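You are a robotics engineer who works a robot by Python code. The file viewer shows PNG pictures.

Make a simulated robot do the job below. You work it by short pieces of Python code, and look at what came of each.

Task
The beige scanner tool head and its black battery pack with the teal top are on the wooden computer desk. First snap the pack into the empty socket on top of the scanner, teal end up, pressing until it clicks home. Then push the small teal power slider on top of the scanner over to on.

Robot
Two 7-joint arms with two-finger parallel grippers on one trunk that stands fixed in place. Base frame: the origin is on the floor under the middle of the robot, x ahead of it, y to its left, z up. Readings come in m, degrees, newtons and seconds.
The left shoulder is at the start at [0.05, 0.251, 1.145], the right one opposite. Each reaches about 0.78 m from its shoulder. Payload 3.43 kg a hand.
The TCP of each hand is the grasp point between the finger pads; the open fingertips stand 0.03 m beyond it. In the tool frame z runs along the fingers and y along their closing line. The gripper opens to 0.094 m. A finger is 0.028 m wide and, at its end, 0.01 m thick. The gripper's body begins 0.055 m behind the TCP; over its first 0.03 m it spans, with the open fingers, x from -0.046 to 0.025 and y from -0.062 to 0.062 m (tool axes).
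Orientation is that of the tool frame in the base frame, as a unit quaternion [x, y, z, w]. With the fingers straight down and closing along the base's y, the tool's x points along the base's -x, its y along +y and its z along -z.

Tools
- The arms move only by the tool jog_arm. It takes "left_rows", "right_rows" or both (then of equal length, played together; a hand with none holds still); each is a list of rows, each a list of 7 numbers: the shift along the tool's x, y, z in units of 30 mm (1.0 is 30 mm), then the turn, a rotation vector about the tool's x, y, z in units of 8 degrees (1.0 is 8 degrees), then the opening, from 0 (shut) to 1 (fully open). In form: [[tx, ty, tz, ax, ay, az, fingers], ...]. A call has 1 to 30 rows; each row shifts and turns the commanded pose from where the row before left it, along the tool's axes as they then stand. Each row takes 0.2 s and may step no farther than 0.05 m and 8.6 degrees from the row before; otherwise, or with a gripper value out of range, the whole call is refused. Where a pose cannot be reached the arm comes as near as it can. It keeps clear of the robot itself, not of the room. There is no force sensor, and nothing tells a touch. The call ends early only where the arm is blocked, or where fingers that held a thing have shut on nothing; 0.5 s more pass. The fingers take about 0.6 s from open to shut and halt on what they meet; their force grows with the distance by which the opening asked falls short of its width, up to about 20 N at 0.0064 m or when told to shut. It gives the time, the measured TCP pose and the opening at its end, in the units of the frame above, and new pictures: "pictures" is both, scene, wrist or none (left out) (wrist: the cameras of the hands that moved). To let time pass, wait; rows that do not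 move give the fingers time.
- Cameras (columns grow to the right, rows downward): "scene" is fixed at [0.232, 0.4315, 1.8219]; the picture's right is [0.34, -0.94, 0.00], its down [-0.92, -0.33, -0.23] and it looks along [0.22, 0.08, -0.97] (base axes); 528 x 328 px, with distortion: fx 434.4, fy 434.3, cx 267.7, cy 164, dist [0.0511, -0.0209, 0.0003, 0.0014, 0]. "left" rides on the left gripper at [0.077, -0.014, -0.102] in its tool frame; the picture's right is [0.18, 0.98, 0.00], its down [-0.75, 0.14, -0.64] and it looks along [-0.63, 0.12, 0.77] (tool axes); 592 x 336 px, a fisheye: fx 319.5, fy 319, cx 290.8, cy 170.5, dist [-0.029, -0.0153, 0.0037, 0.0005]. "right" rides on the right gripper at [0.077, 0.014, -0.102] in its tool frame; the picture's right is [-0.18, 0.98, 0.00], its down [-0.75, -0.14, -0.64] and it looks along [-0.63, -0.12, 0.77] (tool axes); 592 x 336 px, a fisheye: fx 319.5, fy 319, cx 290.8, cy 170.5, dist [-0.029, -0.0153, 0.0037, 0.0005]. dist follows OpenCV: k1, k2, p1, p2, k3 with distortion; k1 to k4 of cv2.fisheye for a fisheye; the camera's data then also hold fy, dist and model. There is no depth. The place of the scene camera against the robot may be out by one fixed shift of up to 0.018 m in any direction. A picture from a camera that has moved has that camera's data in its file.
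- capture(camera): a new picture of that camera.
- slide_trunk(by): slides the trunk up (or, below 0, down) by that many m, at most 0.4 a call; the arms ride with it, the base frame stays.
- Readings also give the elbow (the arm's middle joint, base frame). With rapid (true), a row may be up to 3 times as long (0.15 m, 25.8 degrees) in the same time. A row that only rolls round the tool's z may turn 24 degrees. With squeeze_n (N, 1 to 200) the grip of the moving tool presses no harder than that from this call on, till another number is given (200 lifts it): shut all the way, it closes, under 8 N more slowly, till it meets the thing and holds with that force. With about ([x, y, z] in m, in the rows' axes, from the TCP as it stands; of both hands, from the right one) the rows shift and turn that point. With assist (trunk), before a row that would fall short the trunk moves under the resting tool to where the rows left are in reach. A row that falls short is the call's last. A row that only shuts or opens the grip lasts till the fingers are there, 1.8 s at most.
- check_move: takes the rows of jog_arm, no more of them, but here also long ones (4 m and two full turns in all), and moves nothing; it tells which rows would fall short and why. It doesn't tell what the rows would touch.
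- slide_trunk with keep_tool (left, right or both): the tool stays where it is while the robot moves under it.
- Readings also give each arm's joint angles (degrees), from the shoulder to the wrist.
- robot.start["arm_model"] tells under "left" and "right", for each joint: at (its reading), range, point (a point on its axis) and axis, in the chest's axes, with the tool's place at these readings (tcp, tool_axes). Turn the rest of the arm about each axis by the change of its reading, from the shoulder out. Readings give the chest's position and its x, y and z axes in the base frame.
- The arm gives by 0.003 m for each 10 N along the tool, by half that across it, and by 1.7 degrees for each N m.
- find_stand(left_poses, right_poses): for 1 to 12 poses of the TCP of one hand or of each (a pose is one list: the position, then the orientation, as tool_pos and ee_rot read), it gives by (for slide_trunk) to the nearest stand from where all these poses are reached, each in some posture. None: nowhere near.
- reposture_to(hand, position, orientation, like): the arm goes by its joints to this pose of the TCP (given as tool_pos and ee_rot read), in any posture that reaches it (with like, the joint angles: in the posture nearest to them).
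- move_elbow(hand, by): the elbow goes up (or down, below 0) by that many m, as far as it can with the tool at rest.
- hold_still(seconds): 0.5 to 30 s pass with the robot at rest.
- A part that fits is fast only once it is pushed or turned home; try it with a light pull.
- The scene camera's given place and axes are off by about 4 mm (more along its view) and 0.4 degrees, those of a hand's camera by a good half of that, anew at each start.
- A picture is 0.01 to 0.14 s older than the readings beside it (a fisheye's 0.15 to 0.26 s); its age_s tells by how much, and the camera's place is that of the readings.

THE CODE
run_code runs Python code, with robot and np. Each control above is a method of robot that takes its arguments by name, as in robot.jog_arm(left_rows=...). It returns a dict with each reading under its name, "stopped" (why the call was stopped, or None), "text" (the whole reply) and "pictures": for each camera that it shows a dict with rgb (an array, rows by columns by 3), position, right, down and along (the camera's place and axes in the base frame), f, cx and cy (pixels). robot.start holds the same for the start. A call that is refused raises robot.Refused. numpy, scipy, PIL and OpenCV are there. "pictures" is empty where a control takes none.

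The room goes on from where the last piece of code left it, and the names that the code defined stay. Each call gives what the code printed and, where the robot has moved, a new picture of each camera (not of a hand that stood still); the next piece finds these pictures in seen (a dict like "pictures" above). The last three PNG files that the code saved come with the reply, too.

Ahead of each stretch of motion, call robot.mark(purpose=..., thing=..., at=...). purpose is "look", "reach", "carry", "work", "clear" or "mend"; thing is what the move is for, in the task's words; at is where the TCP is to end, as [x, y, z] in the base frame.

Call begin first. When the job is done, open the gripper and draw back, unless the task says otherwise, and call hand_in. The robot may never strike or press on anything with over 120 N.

Request:
begin()

```text
The code runs in /workdir/runs/start0.
t: 0.0
left_tool_pos: [0.2189, 0.2627, 1.1972]
left_ee_rot: [0.0, 1.0, 0.0, 0.0]
left_grip_width: 0.094
left_joint angles: [8.2, 127.1, 39.3, 127.4, -31.6, 97.0, -127.4]
left_elbow: [0.0385, 0.4801, 1.3379]
right_tool_pos: [0.3412, 0.0122, 1.1169]
right_ee_rot: [-0.001, 1.0, 0.001, 0.001]
right_grip_width: 0.0939
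right_joint angles: [112.8, 8.1, -83.3, 95.3, -66.4, 97.1, -89.9]
right_elbow: [0.3225, -0.2739, 1.2639]
trunk travel left (down, up): [-0.361, 0.071]
chest position: [0.0006, 0.0004, 1.1461]
chest axes: [[1.0, 0.0002, 0.0], [-0.0002, 1.0, 0.0], [0.0, 0.0, 1.0]]
at 0 s; pictures: scene, right, left
```

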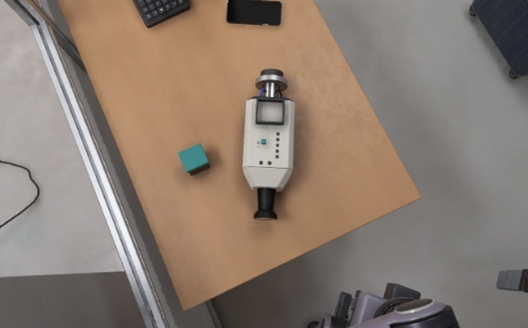

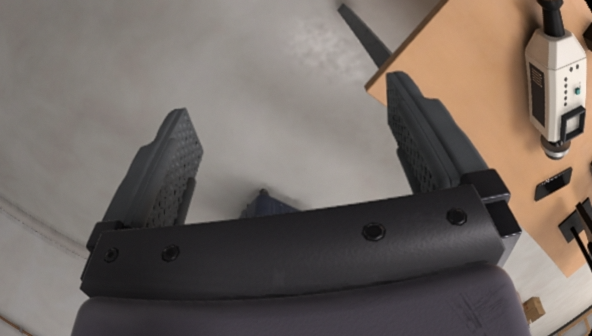

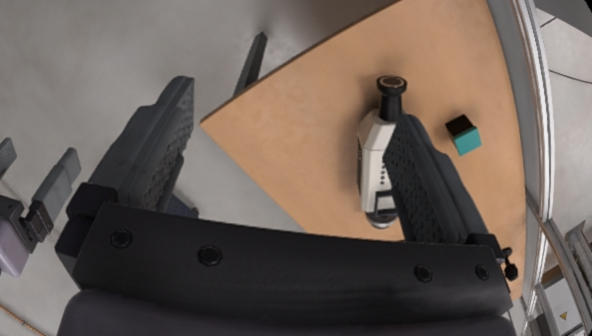

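```python
import cv2, json
from PIL import Image
S=robot.start
print(S.keys())
for k,v in S['pictures'].items():
    print(k,{a:(b if a!='rgb' else b.shape) for a,b in v.items()})
print(S['arm_model'])
def crop(pic,box,s,name):
    im=Image.fromarray(pic['rgb']).crop(box)
    im=im.resize((im.width*s,im.height*s),Image.BICUBIC); im.save(name)
P0=S['pictures']
crop(P0['scene'],(160,55,320,235),6,'a.png')
crop(P0['left'],(340,60,500,240),6,'b.png')
crop(P0['right'],(492,0,592,180),6,'c.png')
```

```text
dict_keys(['stopped', 'text', 't', 'left_tool_pos', 'left_ee_rot', 'left_grip_width', 'left_joint angles', 'left_elbow', 'right_tool_pos', 'right_ee_rot', 'right_grip_width', 'right_joint angles', 'right_elbow', 'trunk travel left (down, up)', 'chest position', 'chest axes', 'pictures', 'arm_model'])
scene {'position': array([0.232 , 0.4315, 1.8219]), 'right': array([ 0.3371, -0.9415,  0.    ]), 'down': array([-0.9159, -0.328 , -0.2312]), 'along': array([ 0.2177,  0.0779, -0.9729]), 'f': 434.4, 'cx': 267.7, 'cy': 164.0, 'fy': 434.3, 'dist': array([ 0.0511, -0.0209,  0.0003,  0.0014,  0.    ]), 'model': 'radial', 'age_s': 0.081, 'rgb': (328, 528, 3)}
right {'position': array([0.2647, 0.0264, 1.2178]), 'right': array([0.1834, 0.983 , 0.0023]), 'down': array([ 0.754 , -0.1421,  0.6414]), 'along': array([ 0.6309, -0.1159, -0.7672]), 'f': 319.5, 'cx': 290.8, 'cy': 170.5, 'fy': 319.0, 'dist': array([-0.029 , -0.0153,  0.0037,  0.0005]), 'model': 'fisheye', 'age_s': 0.209, 'rgb': (336, 592, 3)}
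left {'position': array([0.1436, 0.2488, 1.3007]), 'right': array([-1.850e-01,  9.828e-01,  7.000e-04]), 'down': array([0.7538, 0.1414, 0.6416]), 'along': array([ 0.6304,  0.1192, -0.767 ]), 'f': 319.5, 'cx': 290.8, 'cy': 170.5, 'fy': 319.0, 'dist': array([-0.029 , -0.0153,  0.0037,  0.0005]), 'model': 'fisheye', 'age_s': 0.222, 'rgb': (336, 592, 3)}
{'left': {'at': [8.17, 127.14, 39.34, 127.37, -31.6, 97.0, -127.44], 'range': [[-66.0, 170.0], [-23.0, 147.0], [-147.0, 147.0], [2.0, 144.0], [-164.0, 164.0], [-115.0, 115.0], [-172.0, 172.0]], 'point': [[0.05, 0.1867, 0.0], [0.05, 0.2511, 0.0], [0.0423, 0.3223, 0.0534], [0.0383, 0.4807, 0.1901], [0.101, 0.4161, 0.2182], [0.2192, 0.2618, 0.2421], [0.2192, 0.2618, 0.1871]], 'axis': [[0.0, -1.0, 0.0], [0.9898, 0.0, 0.1421], [0.0858, -0.7971, -0.5977], [0.7151, 0.467, -0.5201], [-0.6034, 0.788, -0.1221], [0.794, 0.608, -0.0001], [0.0, 0.0002, 1.0]], 'slides': [False, False, False, False, False, False, False], 'tcp': [0.2192, 0.2617, 0.0521], 'tool_axes': [[-1.0, 0.0, 0.0], [0.0, 1.0, -0.0002], [0.0, -0.0002, -1.0]]}, 'right': {'at': [112.82, 8.08, -83.3, 95.35, -66.41, 97.12, -89.89], 'range': [[-66.0, 170.0], [-23.0, 147.0], [-147.0, 147.0], [2.0, 144.0], [-164.0, 164.0], [-115.0, 115.0], [-172.0, 172.0]], 'point': [[0.05, -0.1867, 0.0], [0.05, -0.2511, 0.0], [0.1315, -0.2637, 0.0343], [0.3233, -0.2733, 0.1175], [0.3414, -0.1828, 0.137], [0.341, 0.0115, 0.1615], [0.341, 0.0115, 0.1065]], 'axis': [[0.0, -1.0, 0.0], [0.3878, 0.0, -0.9217], [0.9126, -0.1406, 0.384], [-0.4003, -0.1154, 0.9091], [-0.0019, 0.9921, 0.1251], [-1.0, -0.0019, -0.0004], [0.0004, 0.0011, -1.0]], 'slides': [False, False, False, False, False, False, False], 'tcp': [0.3411, 0.0117, -0.0285], 'tool_axes': [[-1.0, 0.0, -0.0004], [0.0, 1.0, 0.0011], [0.0004, 0.0011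, -1.0]]}}
at 0 s; pictures: a.png, b.png, c.png
```

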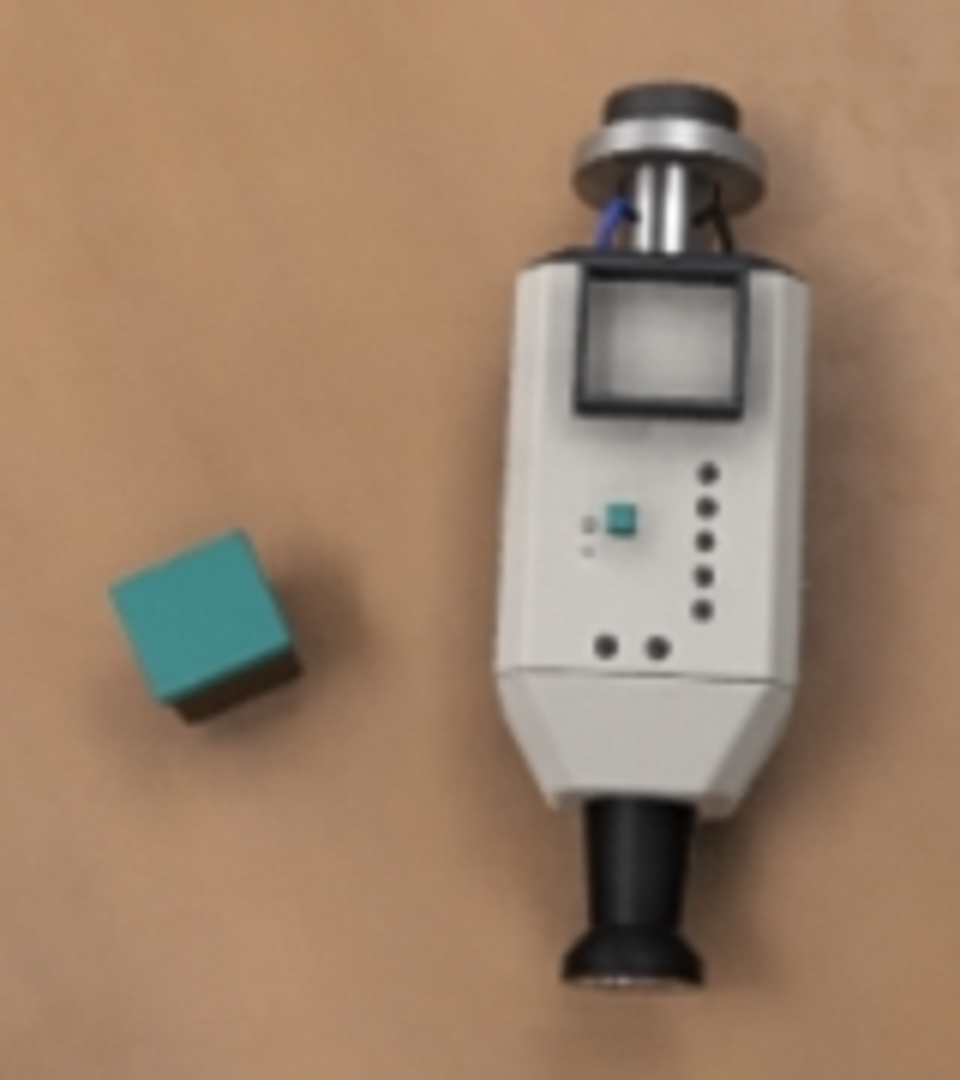

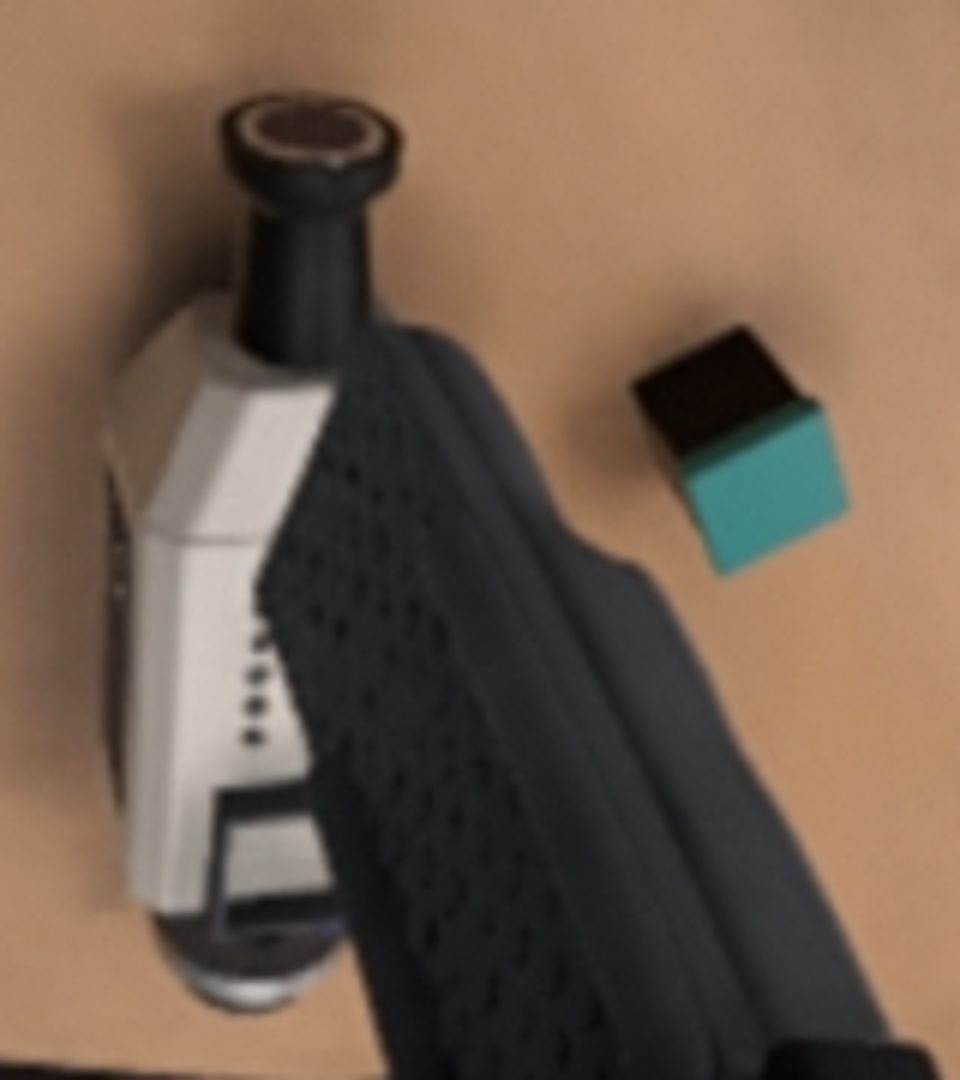

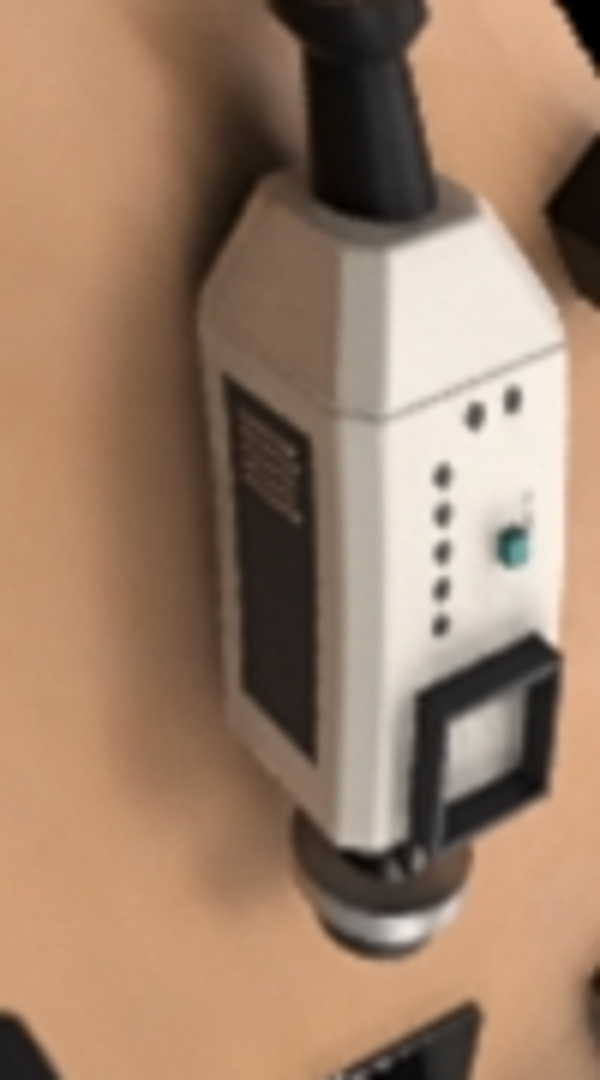

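```python
from scipy.spatial.transform import Rotation as Rot
from scipy.optimize import least_squares
def KD(p):
    return np.array([[p['f'],0,p['cx']],[0,p['fy'],p['cy']],[0,0,1]]),np.array(p['dist'],float)
def Rc(p):
    M=np.array([p['right'],p['down'],p['along']]).T
    u,s,vt=np.linalg.svd(M); return u@vt
def ray(p,uv):
    K,D=KD(p); pt=np.array(uv,float).reshape(1,1,2)
    n=(cv2.fisheye.undistortPoints(pt,K,D) if p['model']=='fisheye' else cv2.undistortPoints(pt,K,D)).ravel()
    d=Rc(p)@np.array([n[0],n[1],1]); return np.array(p['position']),d/np.linalg.norm(d)
def proj(p,X):
    K,D=KD(p); X=np.atleast_2d(X); c=(X-p['position'])@Rc(p)
    if p['model']=='fisheye':
        r=np.hypot(c[:,0],c[:,1]); th=np.arctan2(r,c[:,2]); td=th*(1+D[0]*th**2+D[1]*th**4+D[2]*th**6+D[3]*th**8)
        return np.c_[K[0,0]*td*c[:,0]/r+K[0,2],K[1,1]*td*c[:,1]/r+K[1,2]]
    return cv2.projectPoints(c.reshape(-1,1,3),np.zeros(3),np.zeros(3),K,D)[0].reshape(-1,2)
def tri(obs):
    A=np.zeros((3,3));b=np.zeros(3)
    for p,uv in obs:
        o,d=ray(p,uv);M=np.eye(3)-np.outer(d,d);A+=M;b+=M@o
    X=np.linalg.solve(A,b)
    return X,[np.round(proj(p,X)[0]-uv,1) for p,uv in obs]
def onz(p,uv,z):
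    o,d=ray(p,uv);return o+d*(z-o[2])/d[2]
def U(box,s): return lambda x,y:np.array([box[0]+(x+.5)/s-.5,box[1]+(y+.5)/s-.5])
a=U((160,55),6);b=U((340,60),6);c=U((492,0),6)
sc,le,ri=P0['scene'],P0['left'],P0['right']
np.set_printoptions(precision=4,suppress=True)
print('slider',tri([(sc,a(621,517)),(ri,c(516,549))]))
print('dot1',tri([(sc,a(708,473)),(ri,c(441,624)),(le,b(253,739))]))
print('dot5',tri([(sc,a(702,610)),(ri,c(443,476))]))
print('dotA',tri([(sc,a(657,648)),(ri,c(475,414))]))
print('dotB',tri([(sc,a(605,646)),(ri,c(513,399))]))
print('sock near right',tri([(sc,a(744,408)),(ri,c(438,712)),(le,b(216,815))]))
print('pack top nr',tri([(sc,a(293,641)),(le,b(686,480))]))
print('pack top nl',tri([(sc,a(163,702)),(le,b(820,410))]))
print('pack top fl',tri([(sc,a(109,590)),(le,b(851,510))]))
print('pack top fr',tri([(sc,a(242,528)),(le,b(723,577))]))
print('pack bot nr',tri([(sc,a(303,672)),(le,b(632,385))]))
print('pack bot nl',tri([(sc,a(190,724)),(le,b(745,324))]))
print('desk corner',tri([(sc,(421,197)),(le,(200,124)),(ri,(365,89))]))
```

```text
slider (array([0.5025, 0.5424, 0.8202]), [array([-0.9,  1.4]), array([-0.4,  1.9])])
dot1 (array([0.5341, 0.5159, 0.8171]), [array([-0.6,  0.8]), array([0.4, 3. ]), array([-0.2, -1.8])])
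dot5 (array([0.4791, 0.4995, 0.8135]), [array([-0.8,  1.3]), array([-0.3,  1.9])])
dotA (array([0.4578, 0.5111, 0.8135]), [array([-0.9,  1.5]), array([-0.3,  2.1])])
dotB (array([0.4516, 0.5307, 0.8141]), [array([-0.9,  1.5]), array([-0.3,  2. ])])
sock near right (array([0.5597, 0.5099, 0.8306]), [array([-0.6,  1.1]), array([0. , 3.3]), array([ 0.3, -1.7])])
pack top nr (array([0.4186, 0.6546, 0.7872]), [array([-0.8,  0.6]), array([-0.8,  0.7])])
pack top nl (array([0.3762, 0.6941, 0.79  ]), [array([-0.9,  0.8]), array([-0.9,  0.8])])
pack top fl (array([0.4122, 0.7324, 0.7907]), [array([-0.9,  0.8]), array([-0.9,  0.8])])
pack top fr (array([0.4551, 0.6921, 0.7884]), [array([-1.1,  0.8]), array([-1.1,  0.9])])
pack bot nr (array([0.4185, 0.6597, 0.7221]), [array([-0.9,  0.7]), array([-0.9,  0.8])])
pack bot nl (array([0.3804, 0.6969, 0.7223]), [array([-0.9,  0.9]), array([-0.9,  0.9])])
desk corner (array([0.5331, 0.1167, 0.7006]), [array([0.6, 0.5]), array([ 0.7, -2.5]), array([1.1, 3.3])])
at 0 s; pictures: none, as the robot has not moved
```

```python
def Rtool(head,pitch):
    # heading deg of the forward direction; pitch: fingers lean forward
    R0=np.diag([-1.,1,-1])
    return Rot.from_euler('z',head,degrees=True).as_matrix()@Rot.from_euler('y',-pitch,degrees=True).as_matrix()@R0
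print(Rtool(0,20))
def quat(R): return list(Rot.from_matrix(R).as_quat())
AM=S['arm_model']['left']
def fk(q,chest=np.array([0,0,1.146]),AM=AM):
    R=np.eye(3);t=np.zeros(3);pts=[]
    for i in range(7):
        ax=np.array(AM['axis'][i]);ax/=np.linalg.norm(ax);p=np.array(AM['point'][i])
        pts.append(R@p+t+chest)
        Ri=Rot.from_rotvec(ax*np.radians(q[i]-AM['at'][i])).as_matrix()
        t=t+R@(p-Ri@p);R=R@Ri
    return R@np.array(AM['tcp'])+t+chest,R@np.array(AM['tool_axes']).T,pts
for e in [2,10,20,30,40,50,60,70]:
    q=list(AM['at']);q[3]=e;pts=fk(q)[2];print(e,np.linalg.norm(pts[5]-pts[1]))
for pitch in [0,10,15,20,25,30]:
    poses=[[0.415,0.693,0.78]+quat(Rtool(47,pitch)),[0.415,0.693,0.90]+quat(Rtool(47,pitch)),[0.575,0.548,0.92]+quat(Rtool(17,pitch)),[0.575,0.548,0.86]+quat(Rtool(17,pitch)),[0.50,0.54,0.84]+quat(Rtool(17,pitch))]
    r=robot.find_stand(left_poses=poses);print(pitch,r['text'])
```

```text
[[-0.9397  0.      0.342 ]
 [ 0.      1.      0.    ]
 [-0.342   0.     -0.9397]]
2 0.586257373913399
10 0.5869033497601374
20 0.5836919207382818
30 0.5760394658280665
40 0.5640042744493275
50 0.547678025298668
60 0.5271850965875834
70 0.5026816325357049
0 by: None
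10 by: None
15 by: None
20 by: -0.1
25 by: -0.1
30 by: -0.1
at 0 s; pictures: scene
```

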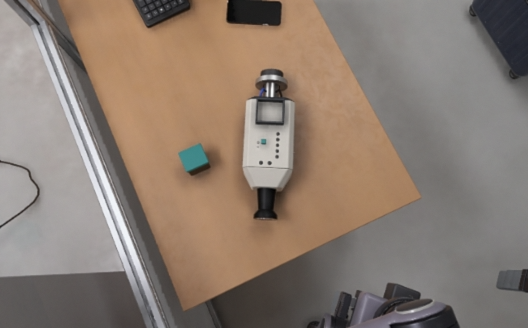

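```python
from scipy.spatial.transform import Slerp
from scipy.interpolate import CubicSpline
cmd={'p':np.array(S['left_tool_pos'],float),'R':Rot.from_quat(S['left_ee_rot']).as_matrix(),'g':1.0}
def meas(r): return np.array(r['left_tool_pos'],float),Rot.from_quat(r['left_ee_rot']).as_matrix()
def rows_for(poses):
    p,R=cmd['p'].copy(),cmd['R'].copy();rows=[]
    for p2,R2,g in poses:
        t=R.T@(p2-p)/0.03; w=np.degrees(Rot.from_matrix(R.T@R2).as_rotvec())/8
        rows.append([float(x) for x in list(t)+list(w)+[g]]);p,R=p2,R2
    return rows
def path(ctrl,R2,n,g=None,ease=True):
    # Bezier from the commanded pose through control points
    pts=[cmd['p']]+[np.array(x,float) for x in ctrl];g=cmd['g'] if g is None else g
    sl=Slerp([0,1],Rot.from_matrix([cmd['R'],R2]));out=[]
    for i in range(1,n+1):
        u=i/n;s=(0.35*u+0.65*(3*u*u-2*u**3)) if ease else u
        s=min(s,1.0)
        q=list(pts)
        while len(q)>1:q=[(1-s)*q[k]+s*q[k+1] for k in range(len(q)-1)]
        out.append((q[0],sl(s).as_matrix(),g))
    return out
LOG=[]
def go(poses,**kw):
    r=robot.jog_arm(left_rows=rows_for(poses),**kw)
    cmd['p'],cmd['R'],cmd['g']=poses[-1][0].copy(),poses[-1][1].copy(),poses[-1][2]
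    p,R=meas(r);LOG.append(r)
    print('stopped',r['stopped'],'t',r['t'],'pos',p,'err mm',(p-cmd['p'])*1000,'rot err',np.degrees(Rot.from_matrix(R@cmd['R'].T).as_rotvec()),'w',r['left_grip_width'],'q',r['left_joint angles'],'elbow',r['left_elbow'],'chest',r['chest position'])
    return r
robot.mark(purpose='reach',thing='battery pack',at=[0.415,0.693,0.785])
r=robot.slide_trunk(by=-0.11);print(r['text'])
cmd['p'],cmd['R']=meas(r)
pl=path([[0.37,0.50,0.975]],Rtool(22,15),11)
print(robot.check_move(left_rows=rows_for(pl))['text'])
```

```text
t: 1.9
left_tool_pos: [0.2189, 0.2611, 1.0891]
left_ee_rot: [0.0, 1.0, 0.0, 0.0]
left_grip_width: 0.094
left_joint angles: [8.3, 127.3, 39.4, 127.2, -31.5, 97.1, -127.5]
left_elbow: [0.0397, 0.4791, 1.2244]
right_tool_pos: [0.3414, 0.0122, 1.0081]
right_ee_rot: [-0.001, 1.0, 0.001, 0.001]
right_grip_width: 0.0939
right_joint angles: [113.0, 8.1, -83.2, 95.3, -66.3, 97.2, -89.9]
right_elbow: [0.3237, -0.2747, 1.1538]
trunk travel left (down, up): [-0.251, 0.181]
chest position: [-0.0002, 0.0007, 1.0349]
chest axes: [[1.0, 0.0, 0.0], [0.0, 1.0, 0.0], [0.0, 0.0, 1.0]]
every row is in reach
at 2 s; pictures: scene, right, left
```

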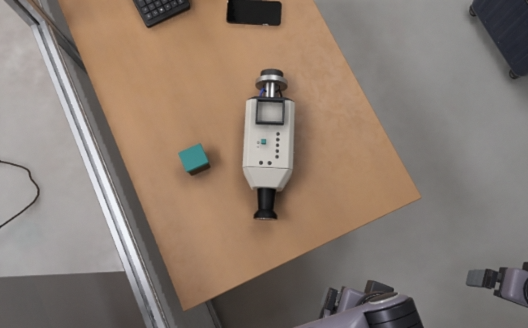

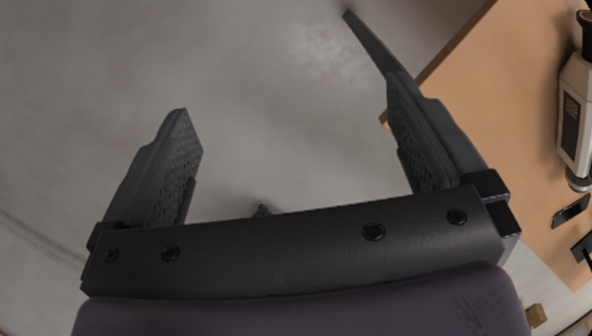

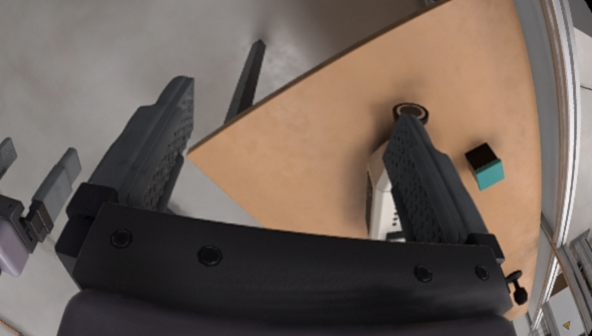

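```python
P1=dict(seen)
p_,R_=meas(r)
camT=R_.T@(P1['left']['position']-p_);camR=R_.T@Rc(P1['left']);print(camT,camR)
def fake(p,R):
    d=dict(P1['left']);d['position']=p+R@np.array([0.077,-0.014,-0.102]);M=R@camR;d['right'],d['down'],d['along']=M.T;return d
X=np.array([[0.575,0.548,0.83],[0.60,0.556,0.83],[0.5025,0.542,0.82],[0.415,0.693,0.79]])
for p,h,pi in [([0.37,0.5,0.975],22,15),([0.42,0.53,0.94],20,20),([0.44,0.54,0.93],18,20),([0.44,0.54,0.93],18,25)]:
    print(proj(fake(np.array(p),Rtool(h,pi)),X).round().tolist())
```

```text
[ 0.0764 -0.0129 -0.1014] [[ 0.1851 -0.7532 -0.6312]
 [ 0.9827  0.1416  0.1192]
 [-0.0004 -0.6423  0.7664]]
[[238.0, 161.0], [236.0, 173.0], [263.0, 117.0], [417.0, 111.0]]
[[234.0, 139.0], [233.0, 153.0], [262.0, 84.0], [450.0, 79.0]]
[[235.0, 135.0], [234.0, 150.0], [263.0, 74.0], [466.0, 65.0]]
[[238.0, 119.0], [237.0, 134.0], [265.0, 60.0], [472.0, 55.0]]
at 2 s; pictures: none, as the robot has not moved
```

```python
pl=path([[0.41,0.545,0.945]],Rtool(22,16),12)
r=go(pl,pictures='none')
```

```text
stopped None t 4.8 pos [0.4113 0.5461 0.9438] err mm [ 1.3  1.1 -1.2] rot err [0.1471 0.0986 0.0314] w 0.094 q [-5.5, 101.2, 12.2, 94.9, -86.3, 81.5, -150.5] elbow [0.0738, 0.543, 1.0953] chest [-0.0002, 0.0007, 1.0349]
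at 5 s; pictures: scene, left
```

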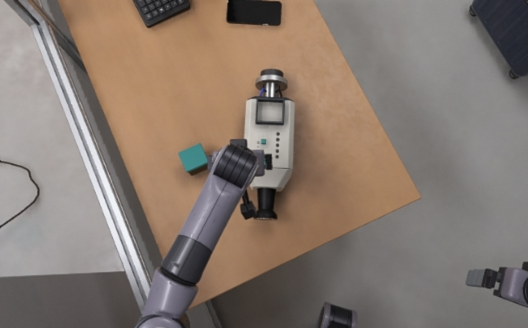

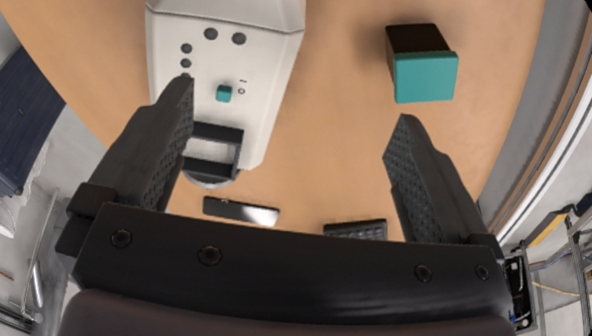

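```python
def avgcap(cam,n=5):
    ps=[robot.capture(camera=cam)['pictures'][cam] for _ in range(n)]
    d=dict(ps[-1]);d['rgb']=np.mean([p['rgb'].astype(float) for p in ps],0).round().astype(np.uint8)
    print([p['position'] for p in ps][:3]);return d
P2=dict(seen)
print(P2['left']['position'])
crop(P2['left'],(160,15,280,195),6,'a.png')
crop(P2['left'],(370,10,470,110),9,'b.png')
crop(P1['left'],(455,135,515,195),14,'c.png')
```

```text
[0.3211 0.4949 1.0199]
at 5 s; pictures: a.png, b.png, c.png
```

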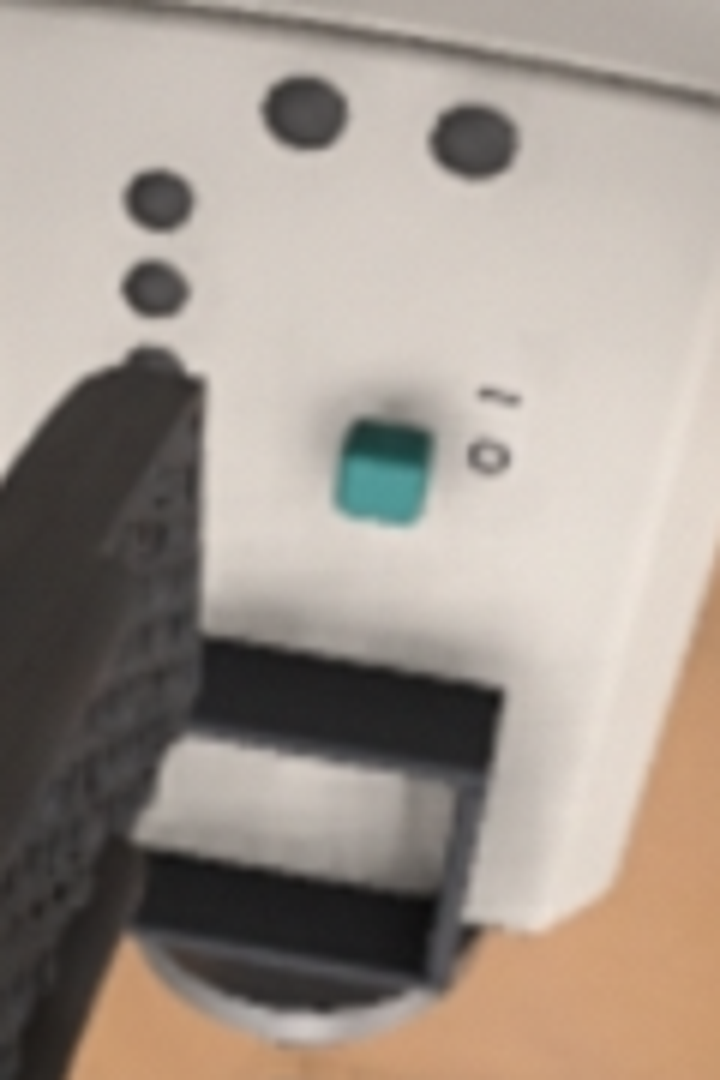

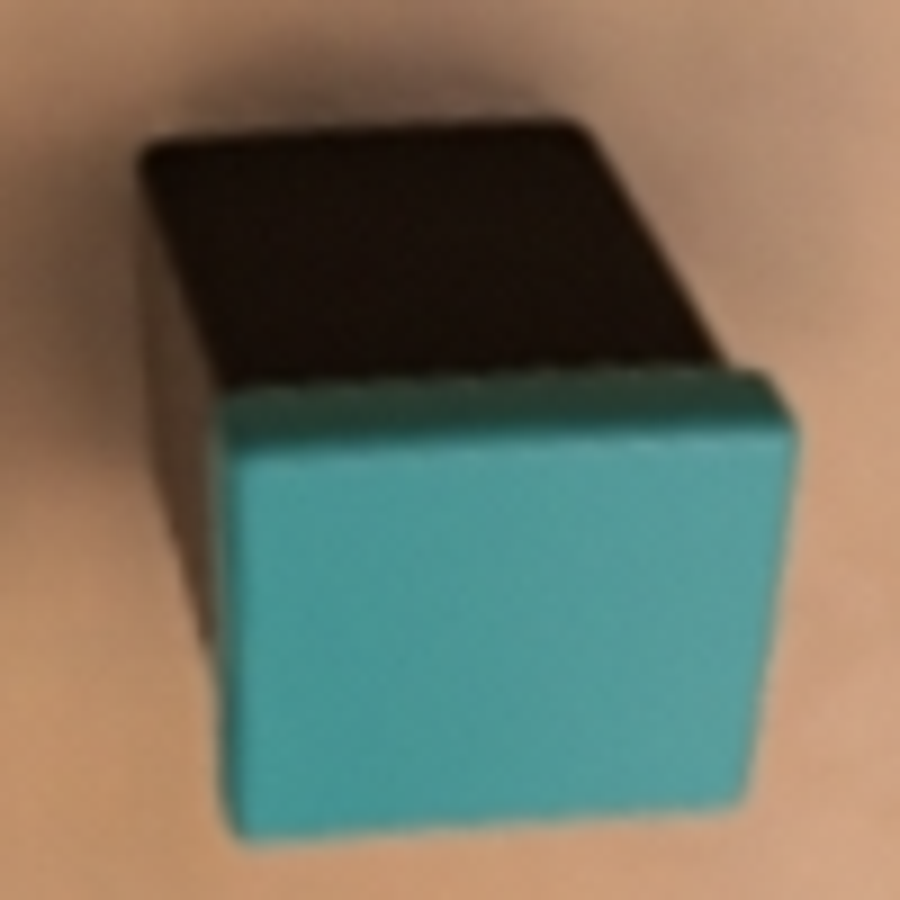

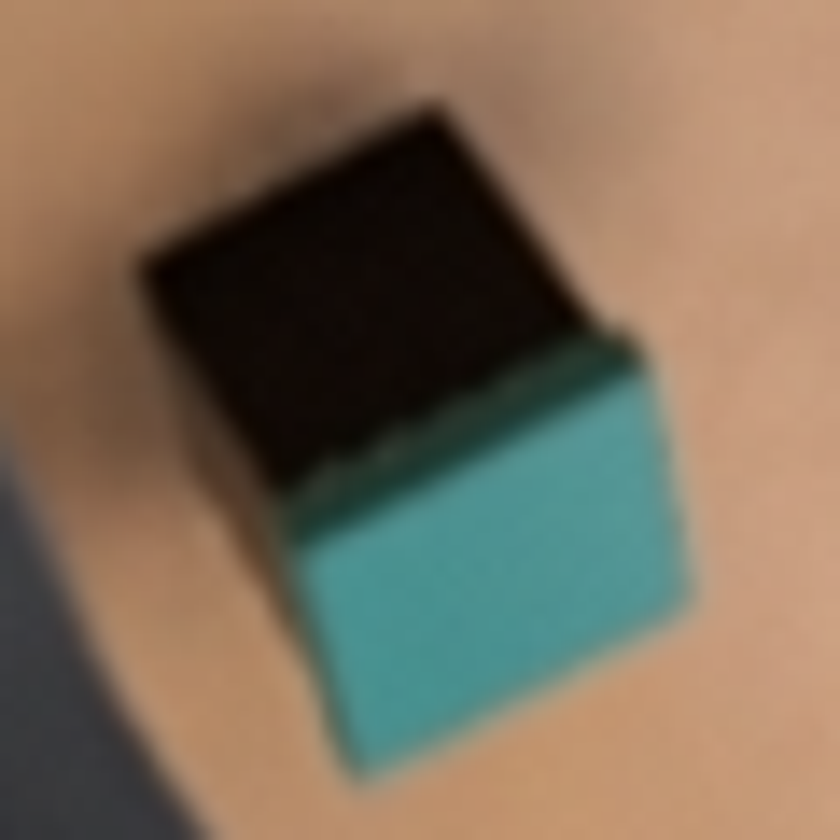

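```python
sc=dict(P0['scene']);sc['rgb']=((P0['scene']['rgb'].astype(float)+P1['scene']['rgb'])/2).astype(np.uint8)
crop(sc,(248,90,292,134),20,'a.png')
crop(sc,(174,138,218,182),20,'b.png')
crop(ri,(552,100,592,150),20,'c.png')
```

```text
at 5 s; pictures: a.png, b.png, c.png
```

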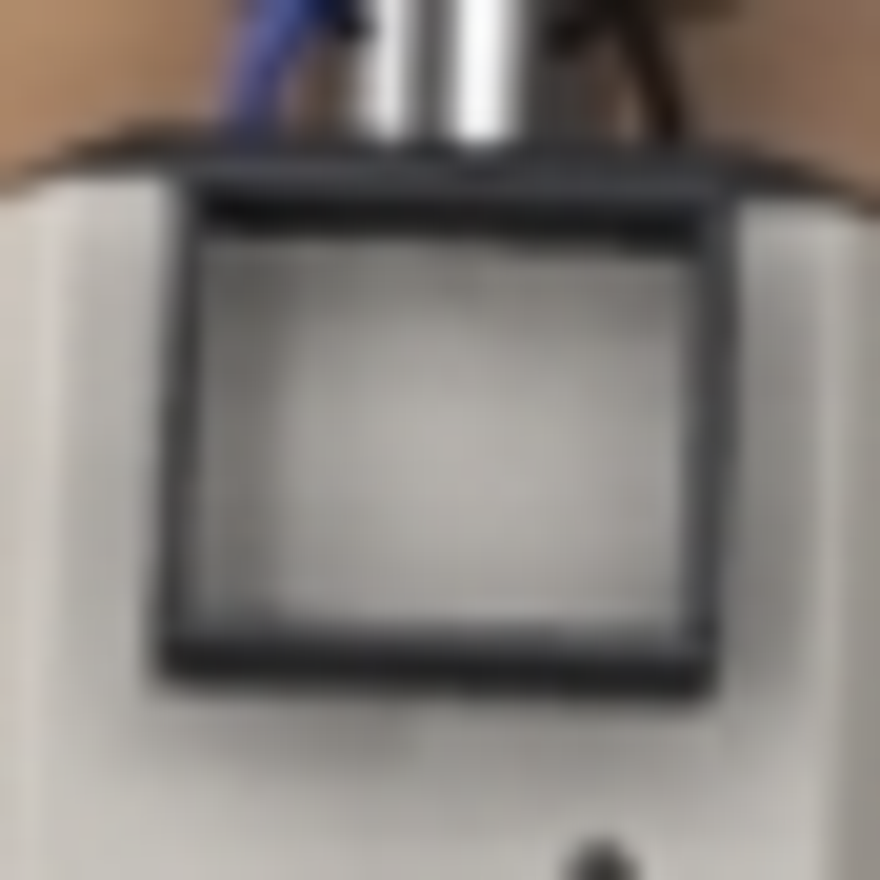

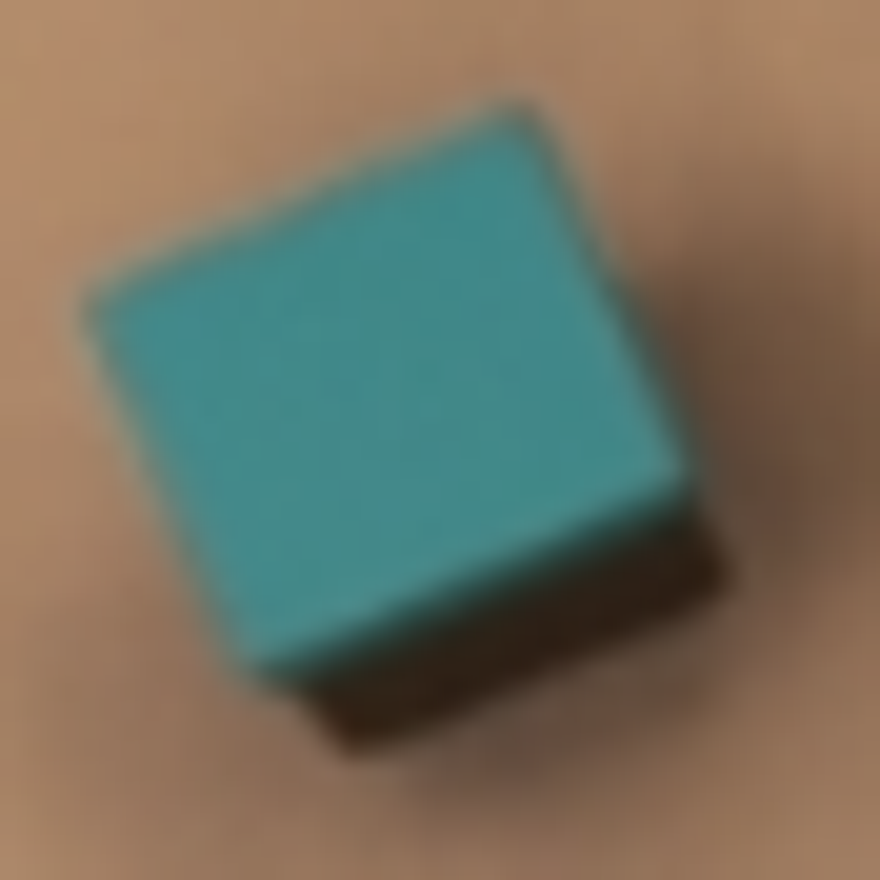

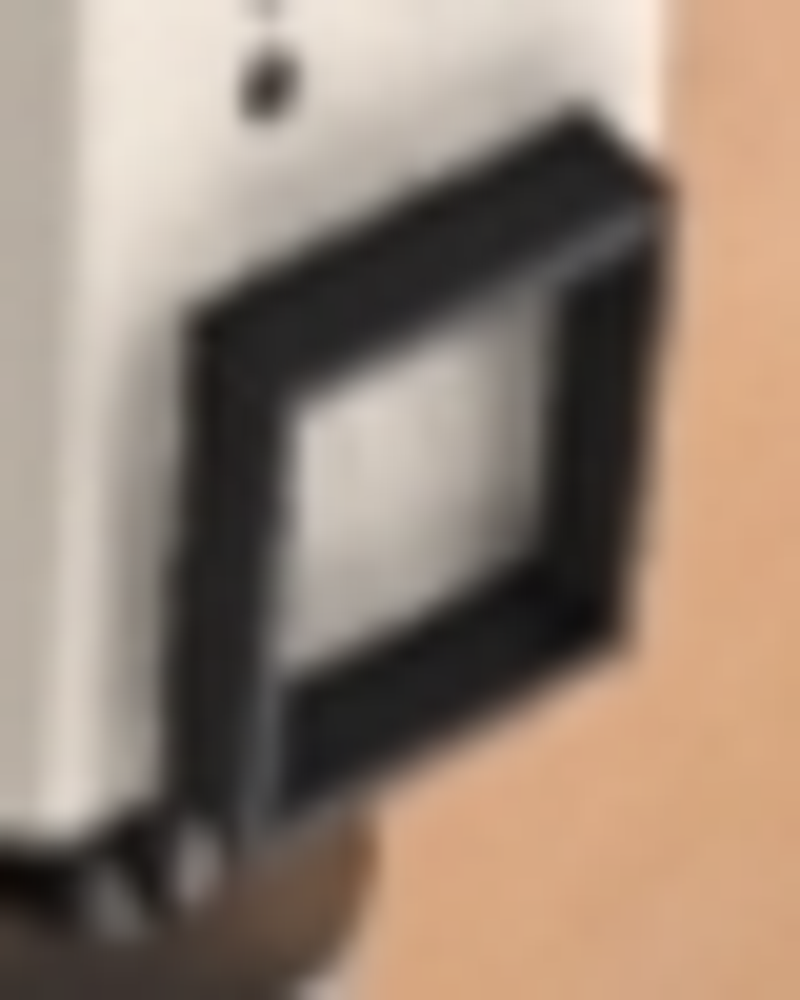

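```python
views={'s':(sc,'s'),'l0':(le,'l'),'r0':(ri,'r'),'l1':(P1['left'],'l'),'l2':(P2['left'],'l')}
sa=U((248,90),20);sb=U((174,138),20);rc=U((552,100),20);l2a=U((160,15),6);l2b=U((370,10),9);l1c=U((455,135),14)
# feature: (kind, su, sv): u forward, v left
OBS=[('s',('so_b',-1,1),sa(148,686)),('s',('so_b',-1,-1),sa(718,704)),('s',('so_t',1,1),sa(172,140)),('s',('so_t',1,-1),sa(742,163)),
('s',('si_b',1,1),sa(205,236)),('s',('si_b',1,-1),sa(700,256)),('s',('si_t',-1,1),sa(188,624)),('s',('si_t',-1,-1),sa(684,642)),
('r0',('so_b',-1,-1),rc(187,318)),('r0',('so_b',-1,1),rc(583,97)),('r0',('so_t',-1,1),rc(674,190)),('r0',('so_t',1,1),rc(628,650)),('r0',('si_t',-1,-1),rc(293,410)),('r0',('si_b',1,1),rc(540,552)),
('l2',('so_b',-1,1),l2a(506,688)),('l2',('so_t',1,1),l2a(446,994)),('l2',('si_t',-1,1),l2a(461,785)),('l2',('so_t',-1,1),l2a(486,772)),
('s',('cap',1,1),sb(76,297)),('s',('cap',1,-1),sb(524,92)),('s',('cap',-1,-1),sb(703,486)),('s',('cap',-1,1),sb(247,688)),('s',('bot',-1,1),sb(350,762)),('s',('bot',-1,-1),sb(744,586)),
('l0',('cap',-1,-1),b(686,480)),('l0',('cap',-1,1),b(820,410)),('l0',('cap',1,1),b(851,510)),('l0',('cap',1,-1),b(723,577)),('l0',('bot',-1,-1),b(632,385)),('l0',('bot',-1,1),b(745,324)),
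('l1',('cap',-1,-1),l1c(292,556)),('l1',('cap',-1,1),l1c(650,366)),('l1',('cap',1,1),l1c(700,607)),('l1',('cap',1,-1),l1c(362,790)),('l1',('bot',-1,-1),l1c(132,262)),('l1',('bot',-1,1),l1c(438,97)),
('l2',('cap',-1,-1),l2b(233,450)),('l2',('cap',-1,1),l2b(802,418)),('l2',('cap',1,1),l2b(745,808)),('l2',('cap',1,-1),l2b(240,845)),('l2',('bot',-1,-1),l2b(136,143)),('l2',('bot',-1,1),l2b(582,118)),
('s',('dot','A'),a(657,648)),('r0',('dot','A'),c(475,414)),('l2',('dot','A'),l2a(305,112)),
('s',('dot','B'),a(605,646)),('r0',('dot','B'),c(513,399)),('l2',('dot','B'),l2a(474,141)),
('s',('led',4),a(702,610)),('r0',('led',4),c(443,476)),('l2',('led',4),l2a(159,200)),
('s',('led',3),a(704,576)),('r0',('led',3),c(443,514)),('l2',('led',3),l2a(155,289)),
('s',('led',0),a(708,473)),('r0',('led',0),rc(268,86)),('l0',('led',0),b(253,739)),
('s',('sl',0,0),a(621,517)),('r0',('sl',0,0),c(517,552)),('l2',('sl',0,0),l2a(381,493)),
('s',('free',0),np.array([421,197.])),('l0',('free',0),np.array([200,124.])),('r0',('free',0),np.array([365,89.])),('l1',('free',0),np.array([187,154.]))]
par=dict(sx=.575,sy=.548,sz=.815,syaw=.29,W=.066,D=.06,T=.004,Hs=.018,px=.415,py=.693,pz=.72,pyaw=.82,cw=.058,cd=.052,H=.068,bw=.054,bd=.048,
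 du=-.12,dv=.01,dz=.001,lu=-.05,lv=-.02,ls=.014,slu=-.07,slv=.015,slh=.008,fx=.533,fy=.117,fz=.72)
pri={'dz':(.001,.0007)}
for cn,(st,sr) in {'s':(.011,.005),'l':(.0018,.003),'r':(.0018,.003)}.items():
    for i in range(6): par[f'c{cn}{i}']=0;pri[f'c{cn}{i}']=(0,st if i<3 else sr)
def addview(vn):
    for i in range(6): par[f'v{vn}{i}']=0;pri[f'v{vn}{i}']=(0,.0006 if i<3 else .0015)
for vn in views:
    if vn!='s':addview(vn)
def Rz(a): return np.array([[np.cos(a),-np.sin(a),0],[np.sin(a),np.cos(a),0],[0,0,1]])
def SF(m,u,v,z): return np.array([m['sx'],m['sy'],m['sz']])+Rz(m['syaw'])@np.array([u,v,z])
def PF(m,u,v,z): return np.array([m['px'],m['py'],m['pz']])+Rz(m['pyaw'])@np.array([u,v,z])
def feat(m,f):
    k=f[0]
    if k[:2] in('so','si') :
        t=m['T'] if k[1]=='i' else 0
        return SF(m,f[1]*(m['D']/2-t),f[2]*(m['W']/2-t),m['Hs'] if k[-1]=='t' else 0)
    if k=='cap':return PF(m,f[1]*m['cd']/2,f[2]*m['cw']/2,m['H'])
    if k=='bot':return PF(m,f[1]*m['bd']/2,f[2]*m['bw']/2,0)
    if k=='dot':return SF(m,m['du'],m['dv']*(-1 if f[1]=='A' else 1),m['dz'])
    if k=='led':return SF(m,m['lu']-f[1]*m['ls'],m['lv'],m['dz'])
    if k=='sl':return SF(m,m['slu'],m['slv'],m['slh'])
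    if k=='free':return np.array([m['fx'],m['fy'],m['fz']])
def corr(m,p,cn,vn=None):
    e=np.array([m[f'c{cn}{i}']+m.get(f'v{vn}{i}',0) for i in range(6)]);R=Rc(p);d=dict(p)
    d['position']=p['position']+R@e[:3];d['right'],d['down'],d['along']=(R@Rot.from_rotvec(e[3:]).as_matrix()).T;return d
def solve():
    keys=list(par)
    def res(x):
        m=dict(zip(keys,x));cs={vn:corr(m,p,cn,vn) for vn,(p,cn) in views.items()}
        o=[(proj(cs[vn],feat(m,f))[0]-uv)/(0.4 if f[0]!='free' else 1.5) for vn,f,uv in OBS]
        return np.r_[np.concatenate(o),[(m[k]-mu)/s for k,(mu,s) in pri.items()],((m['cw']-m['bw'])-(m['cd']-m['bd']))/.0005]
    s=least_squares(res,[par[k] for k in keys],x_scale=.01,loss='soft_l1',f_scale=2)
    sd=np.sqrt(np.diag(np.linalg.inv(s.jac.T@s.jac)));par.update(zip(keys,s.x))
    print({k:f'{v:.4f}±{e:.4f}' for k,v,e in zip(keys,s.x,sd)});rr=s.fun[:2*len(OBS)].reshape(-1,2)
    print('rms',np.sqrt((rr**2).mean())*.4,[(o[0],o[1],(x*.4).round(1)) for o,x in zip(OBS,rr) if abs(x).max()>2]);print(np.degrees([par['syaw'],par['pyaw']]))
solve()
```

```text
{'sx': '0.5665±0.0023', 'sy': '0.5396±0.0021', 'sz': '0.8319±0.0023', 'syaw': '0.2654±0.0042', 'W': '0.0658±0.0008', 'D': '0.0611±0.0007', 'T': '0.0039±0.0004', 'Hs': '0.0162±0.0006', 'px': '0.4070±0.0019', 'py': '0.6790±0.0024', 'pz': '0.7329±0.0031', 'pyaw': '0.7975±0.0051', 'cw': '0.0586±0.0005', 'cd': '0.0529±0.0005', 'H': '0.0647±0.0008', 'bw': '0.0533±0.0006', 'bd': '0.0474±0.0008', 'du': '-0.1246±0.0009', 'dv': '0.0099±0.0003', 'dz': '0.0014±0.0006', 'lu': '-0.0521±0.0009', 'lv': '-0.0252±0.0003', 'ls': '0.0138±0.0002', 'slu': '-0.0740±0.0011', 'slv': '0.0089±0.0004', 'slh': '0.0091±0.0011', 'fx': '0.5182±0.0048', 'fy': '0.1159±0.0026', 'fz': '0.7259±0.0075', 'cs0': '0.0072±0.0045', 'cs1': '0.0055±0.0052',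 'cs2': '0.0025±0.0046', 'cs3': '-0.0056±0.0048', 'cs4': '-0.0001±0.0041', 'cs5': '-0.0039±0.0038', 'cl0': '-0.0018±0.0018', 'cl1': '-0.0013±0.0016', 'cl2': '0.0015±0.0018', 'cl3': '0.0028±0.0024', 'cl4': '-0.0047±0.0024', 'cl5': '0.0008±0.0024', 'cr0': '0.0020±0.0020', 'cr1': '0.0013±0.0017', 'cr2': '-0.0014±0.0017', 'cr3': '-0.0007±0.0028', 'cr4': '0.0030±0.0028', 'cr5': '0.0045±0.0031', 'vl00': '-0.0002±0.0006', 'vl01': '-0.0001±0.0006', 'vl02': '-0.0001±0.0006', 'vl03': '0.0003±0.0012', 'vl04': '-0.0006±0.0012', 'vl05': '-0.0003±0.0014', 'vr00': '0.0002±0.0006', 'vr01': '0.0001±0.0006', 'vr02': '-0.0001±0.0006', 'vr03': '-0.0002±0.0015', 'vr04': '0.0007±0.0015', 'vr05': '0.0009±0.0016', 'vl10': '-0.0001±0.0006', 'vl11': '-0.0001±0.0006', 'vl12': '0.0002±0.0006', 'vl13': '0.0002±0.0013', 'vl14': '-0.0010±0.0013', 'vl15': '-0.0004±0.0014', 'vl20': '0.0001±0.0006', 'vl21': '0.0001±0.0006', 'vl22': '0.0001±0.0006', 'vl23': '0.0001±0.0014', 'vl24': '0.0007±0.0015', 'vl25': '0.0010±0.0015'}
rms 0.46804408945056564 [('s', ('so_b', -1, -1), array([-1.1,  0.6])), ('s', ('so_t', 1, -1), array([-0.2,  1. ])), ('s', ('si_t', -1, 1), array([-0.6, -1.2])), ('r0', ('so_b', -1, -1), array([ 0.3, -1.7])), ('r0', ('si_b', 1, 1), array([-1.2,  0.2])), ('l2', ('so_b', -1, 1), array([0.9, 0.4])), ('l2', ('so_t', 1, 1), array([-1.7, -0.7])), ('l2', ('so_t', -1, 1), array([1.6, 0.5]))]
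[15.2042 45.6952]
at 5 s; pictures: none, as the robot has not moved
```

```python
Rg=Rtool(45.7,25);pg=np.array([0.407,0.679,0.792])
robot.mark(purpose='reach',thing='battery pack',at=pg.tolist())
pre=pg-0.062*Rg[:,2]
pl=path([[0.385,0.64,0.92],pre],Rg,9)
print(robot.check_move(left_rows=rows_for(pl))['text'])
r=go(pl,pictures='none')
```

```text
every row is in reach
stopped None t 6.9 pos [0.3879 0.6604 0.8454] err mm [-0.7999  0.1528 -2.7911] rot err [-0.098  -0.1259  0.0916] w 0.094 q [-4.1, 70.6, 23.0, 87.3, -125.2, 85.8, -146.3] elbow [0.0612, 0.534, 0.9432] chest [-0.0002, 0.0008, 1.0352]
at 7 s; pictures: scene, left
```

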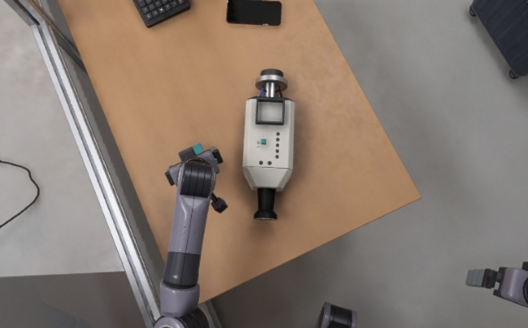

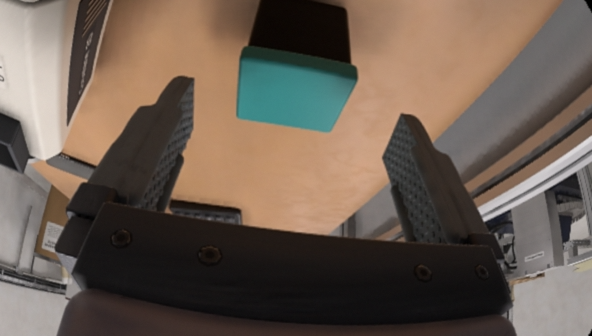

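```python
P3=dict(seen)
def boxedges(F,d,w,z0,z1):
    cs=[(1,1),(1,-1),(-1,-1),(-1,1)];E=[]
    for i in range(4):
        p,q=cs[i],cs[(i+1)%4]
        for z in (z0,z1):E.append((F(p[0]*d/2,p[1]*w/2,z),F(q[0]*d/2,q[1]*w/2,z)))
        E.append((F(p[0]*d/2,p[1]*w/2,z0),F(p[0]*d/2,p[1]*w/2,z1)))
    return E
def overlay(pic,cam,E,box,s,name,gam=1.0):
    im=np.array(Image.fromarray((255*(pic['rgb']/255.)**gam).astype(np.uint8)).crop(box).resize(((box[2]-box[0])*s,(box[3]-box[1])*s),Image.BICUBIC))
    for A,B in E:
        uv=proj(cam,np.linspace(A,B,12));q=((uv-np.array(box[:2])+.5)*s-.5)
        cv2.polylines(im,[(q*16).astype(np.int32)],False,(255,0,0),1,cv2.LINE_AA,4)
    Image.fromarray(im).save(name)
crop(P3['left'],(225,0,370,140),7,'a.png')
crop(P3['left'],(150,60,210,130),10,'b.png')
crop(P3['left'],(370,100,440,175),10,'c.png')
print(P3['left']['position'])
```

```text
[0.3191 0.5711 0.9073]
at 7 s; pictures: a.png, b.png, c.png
```

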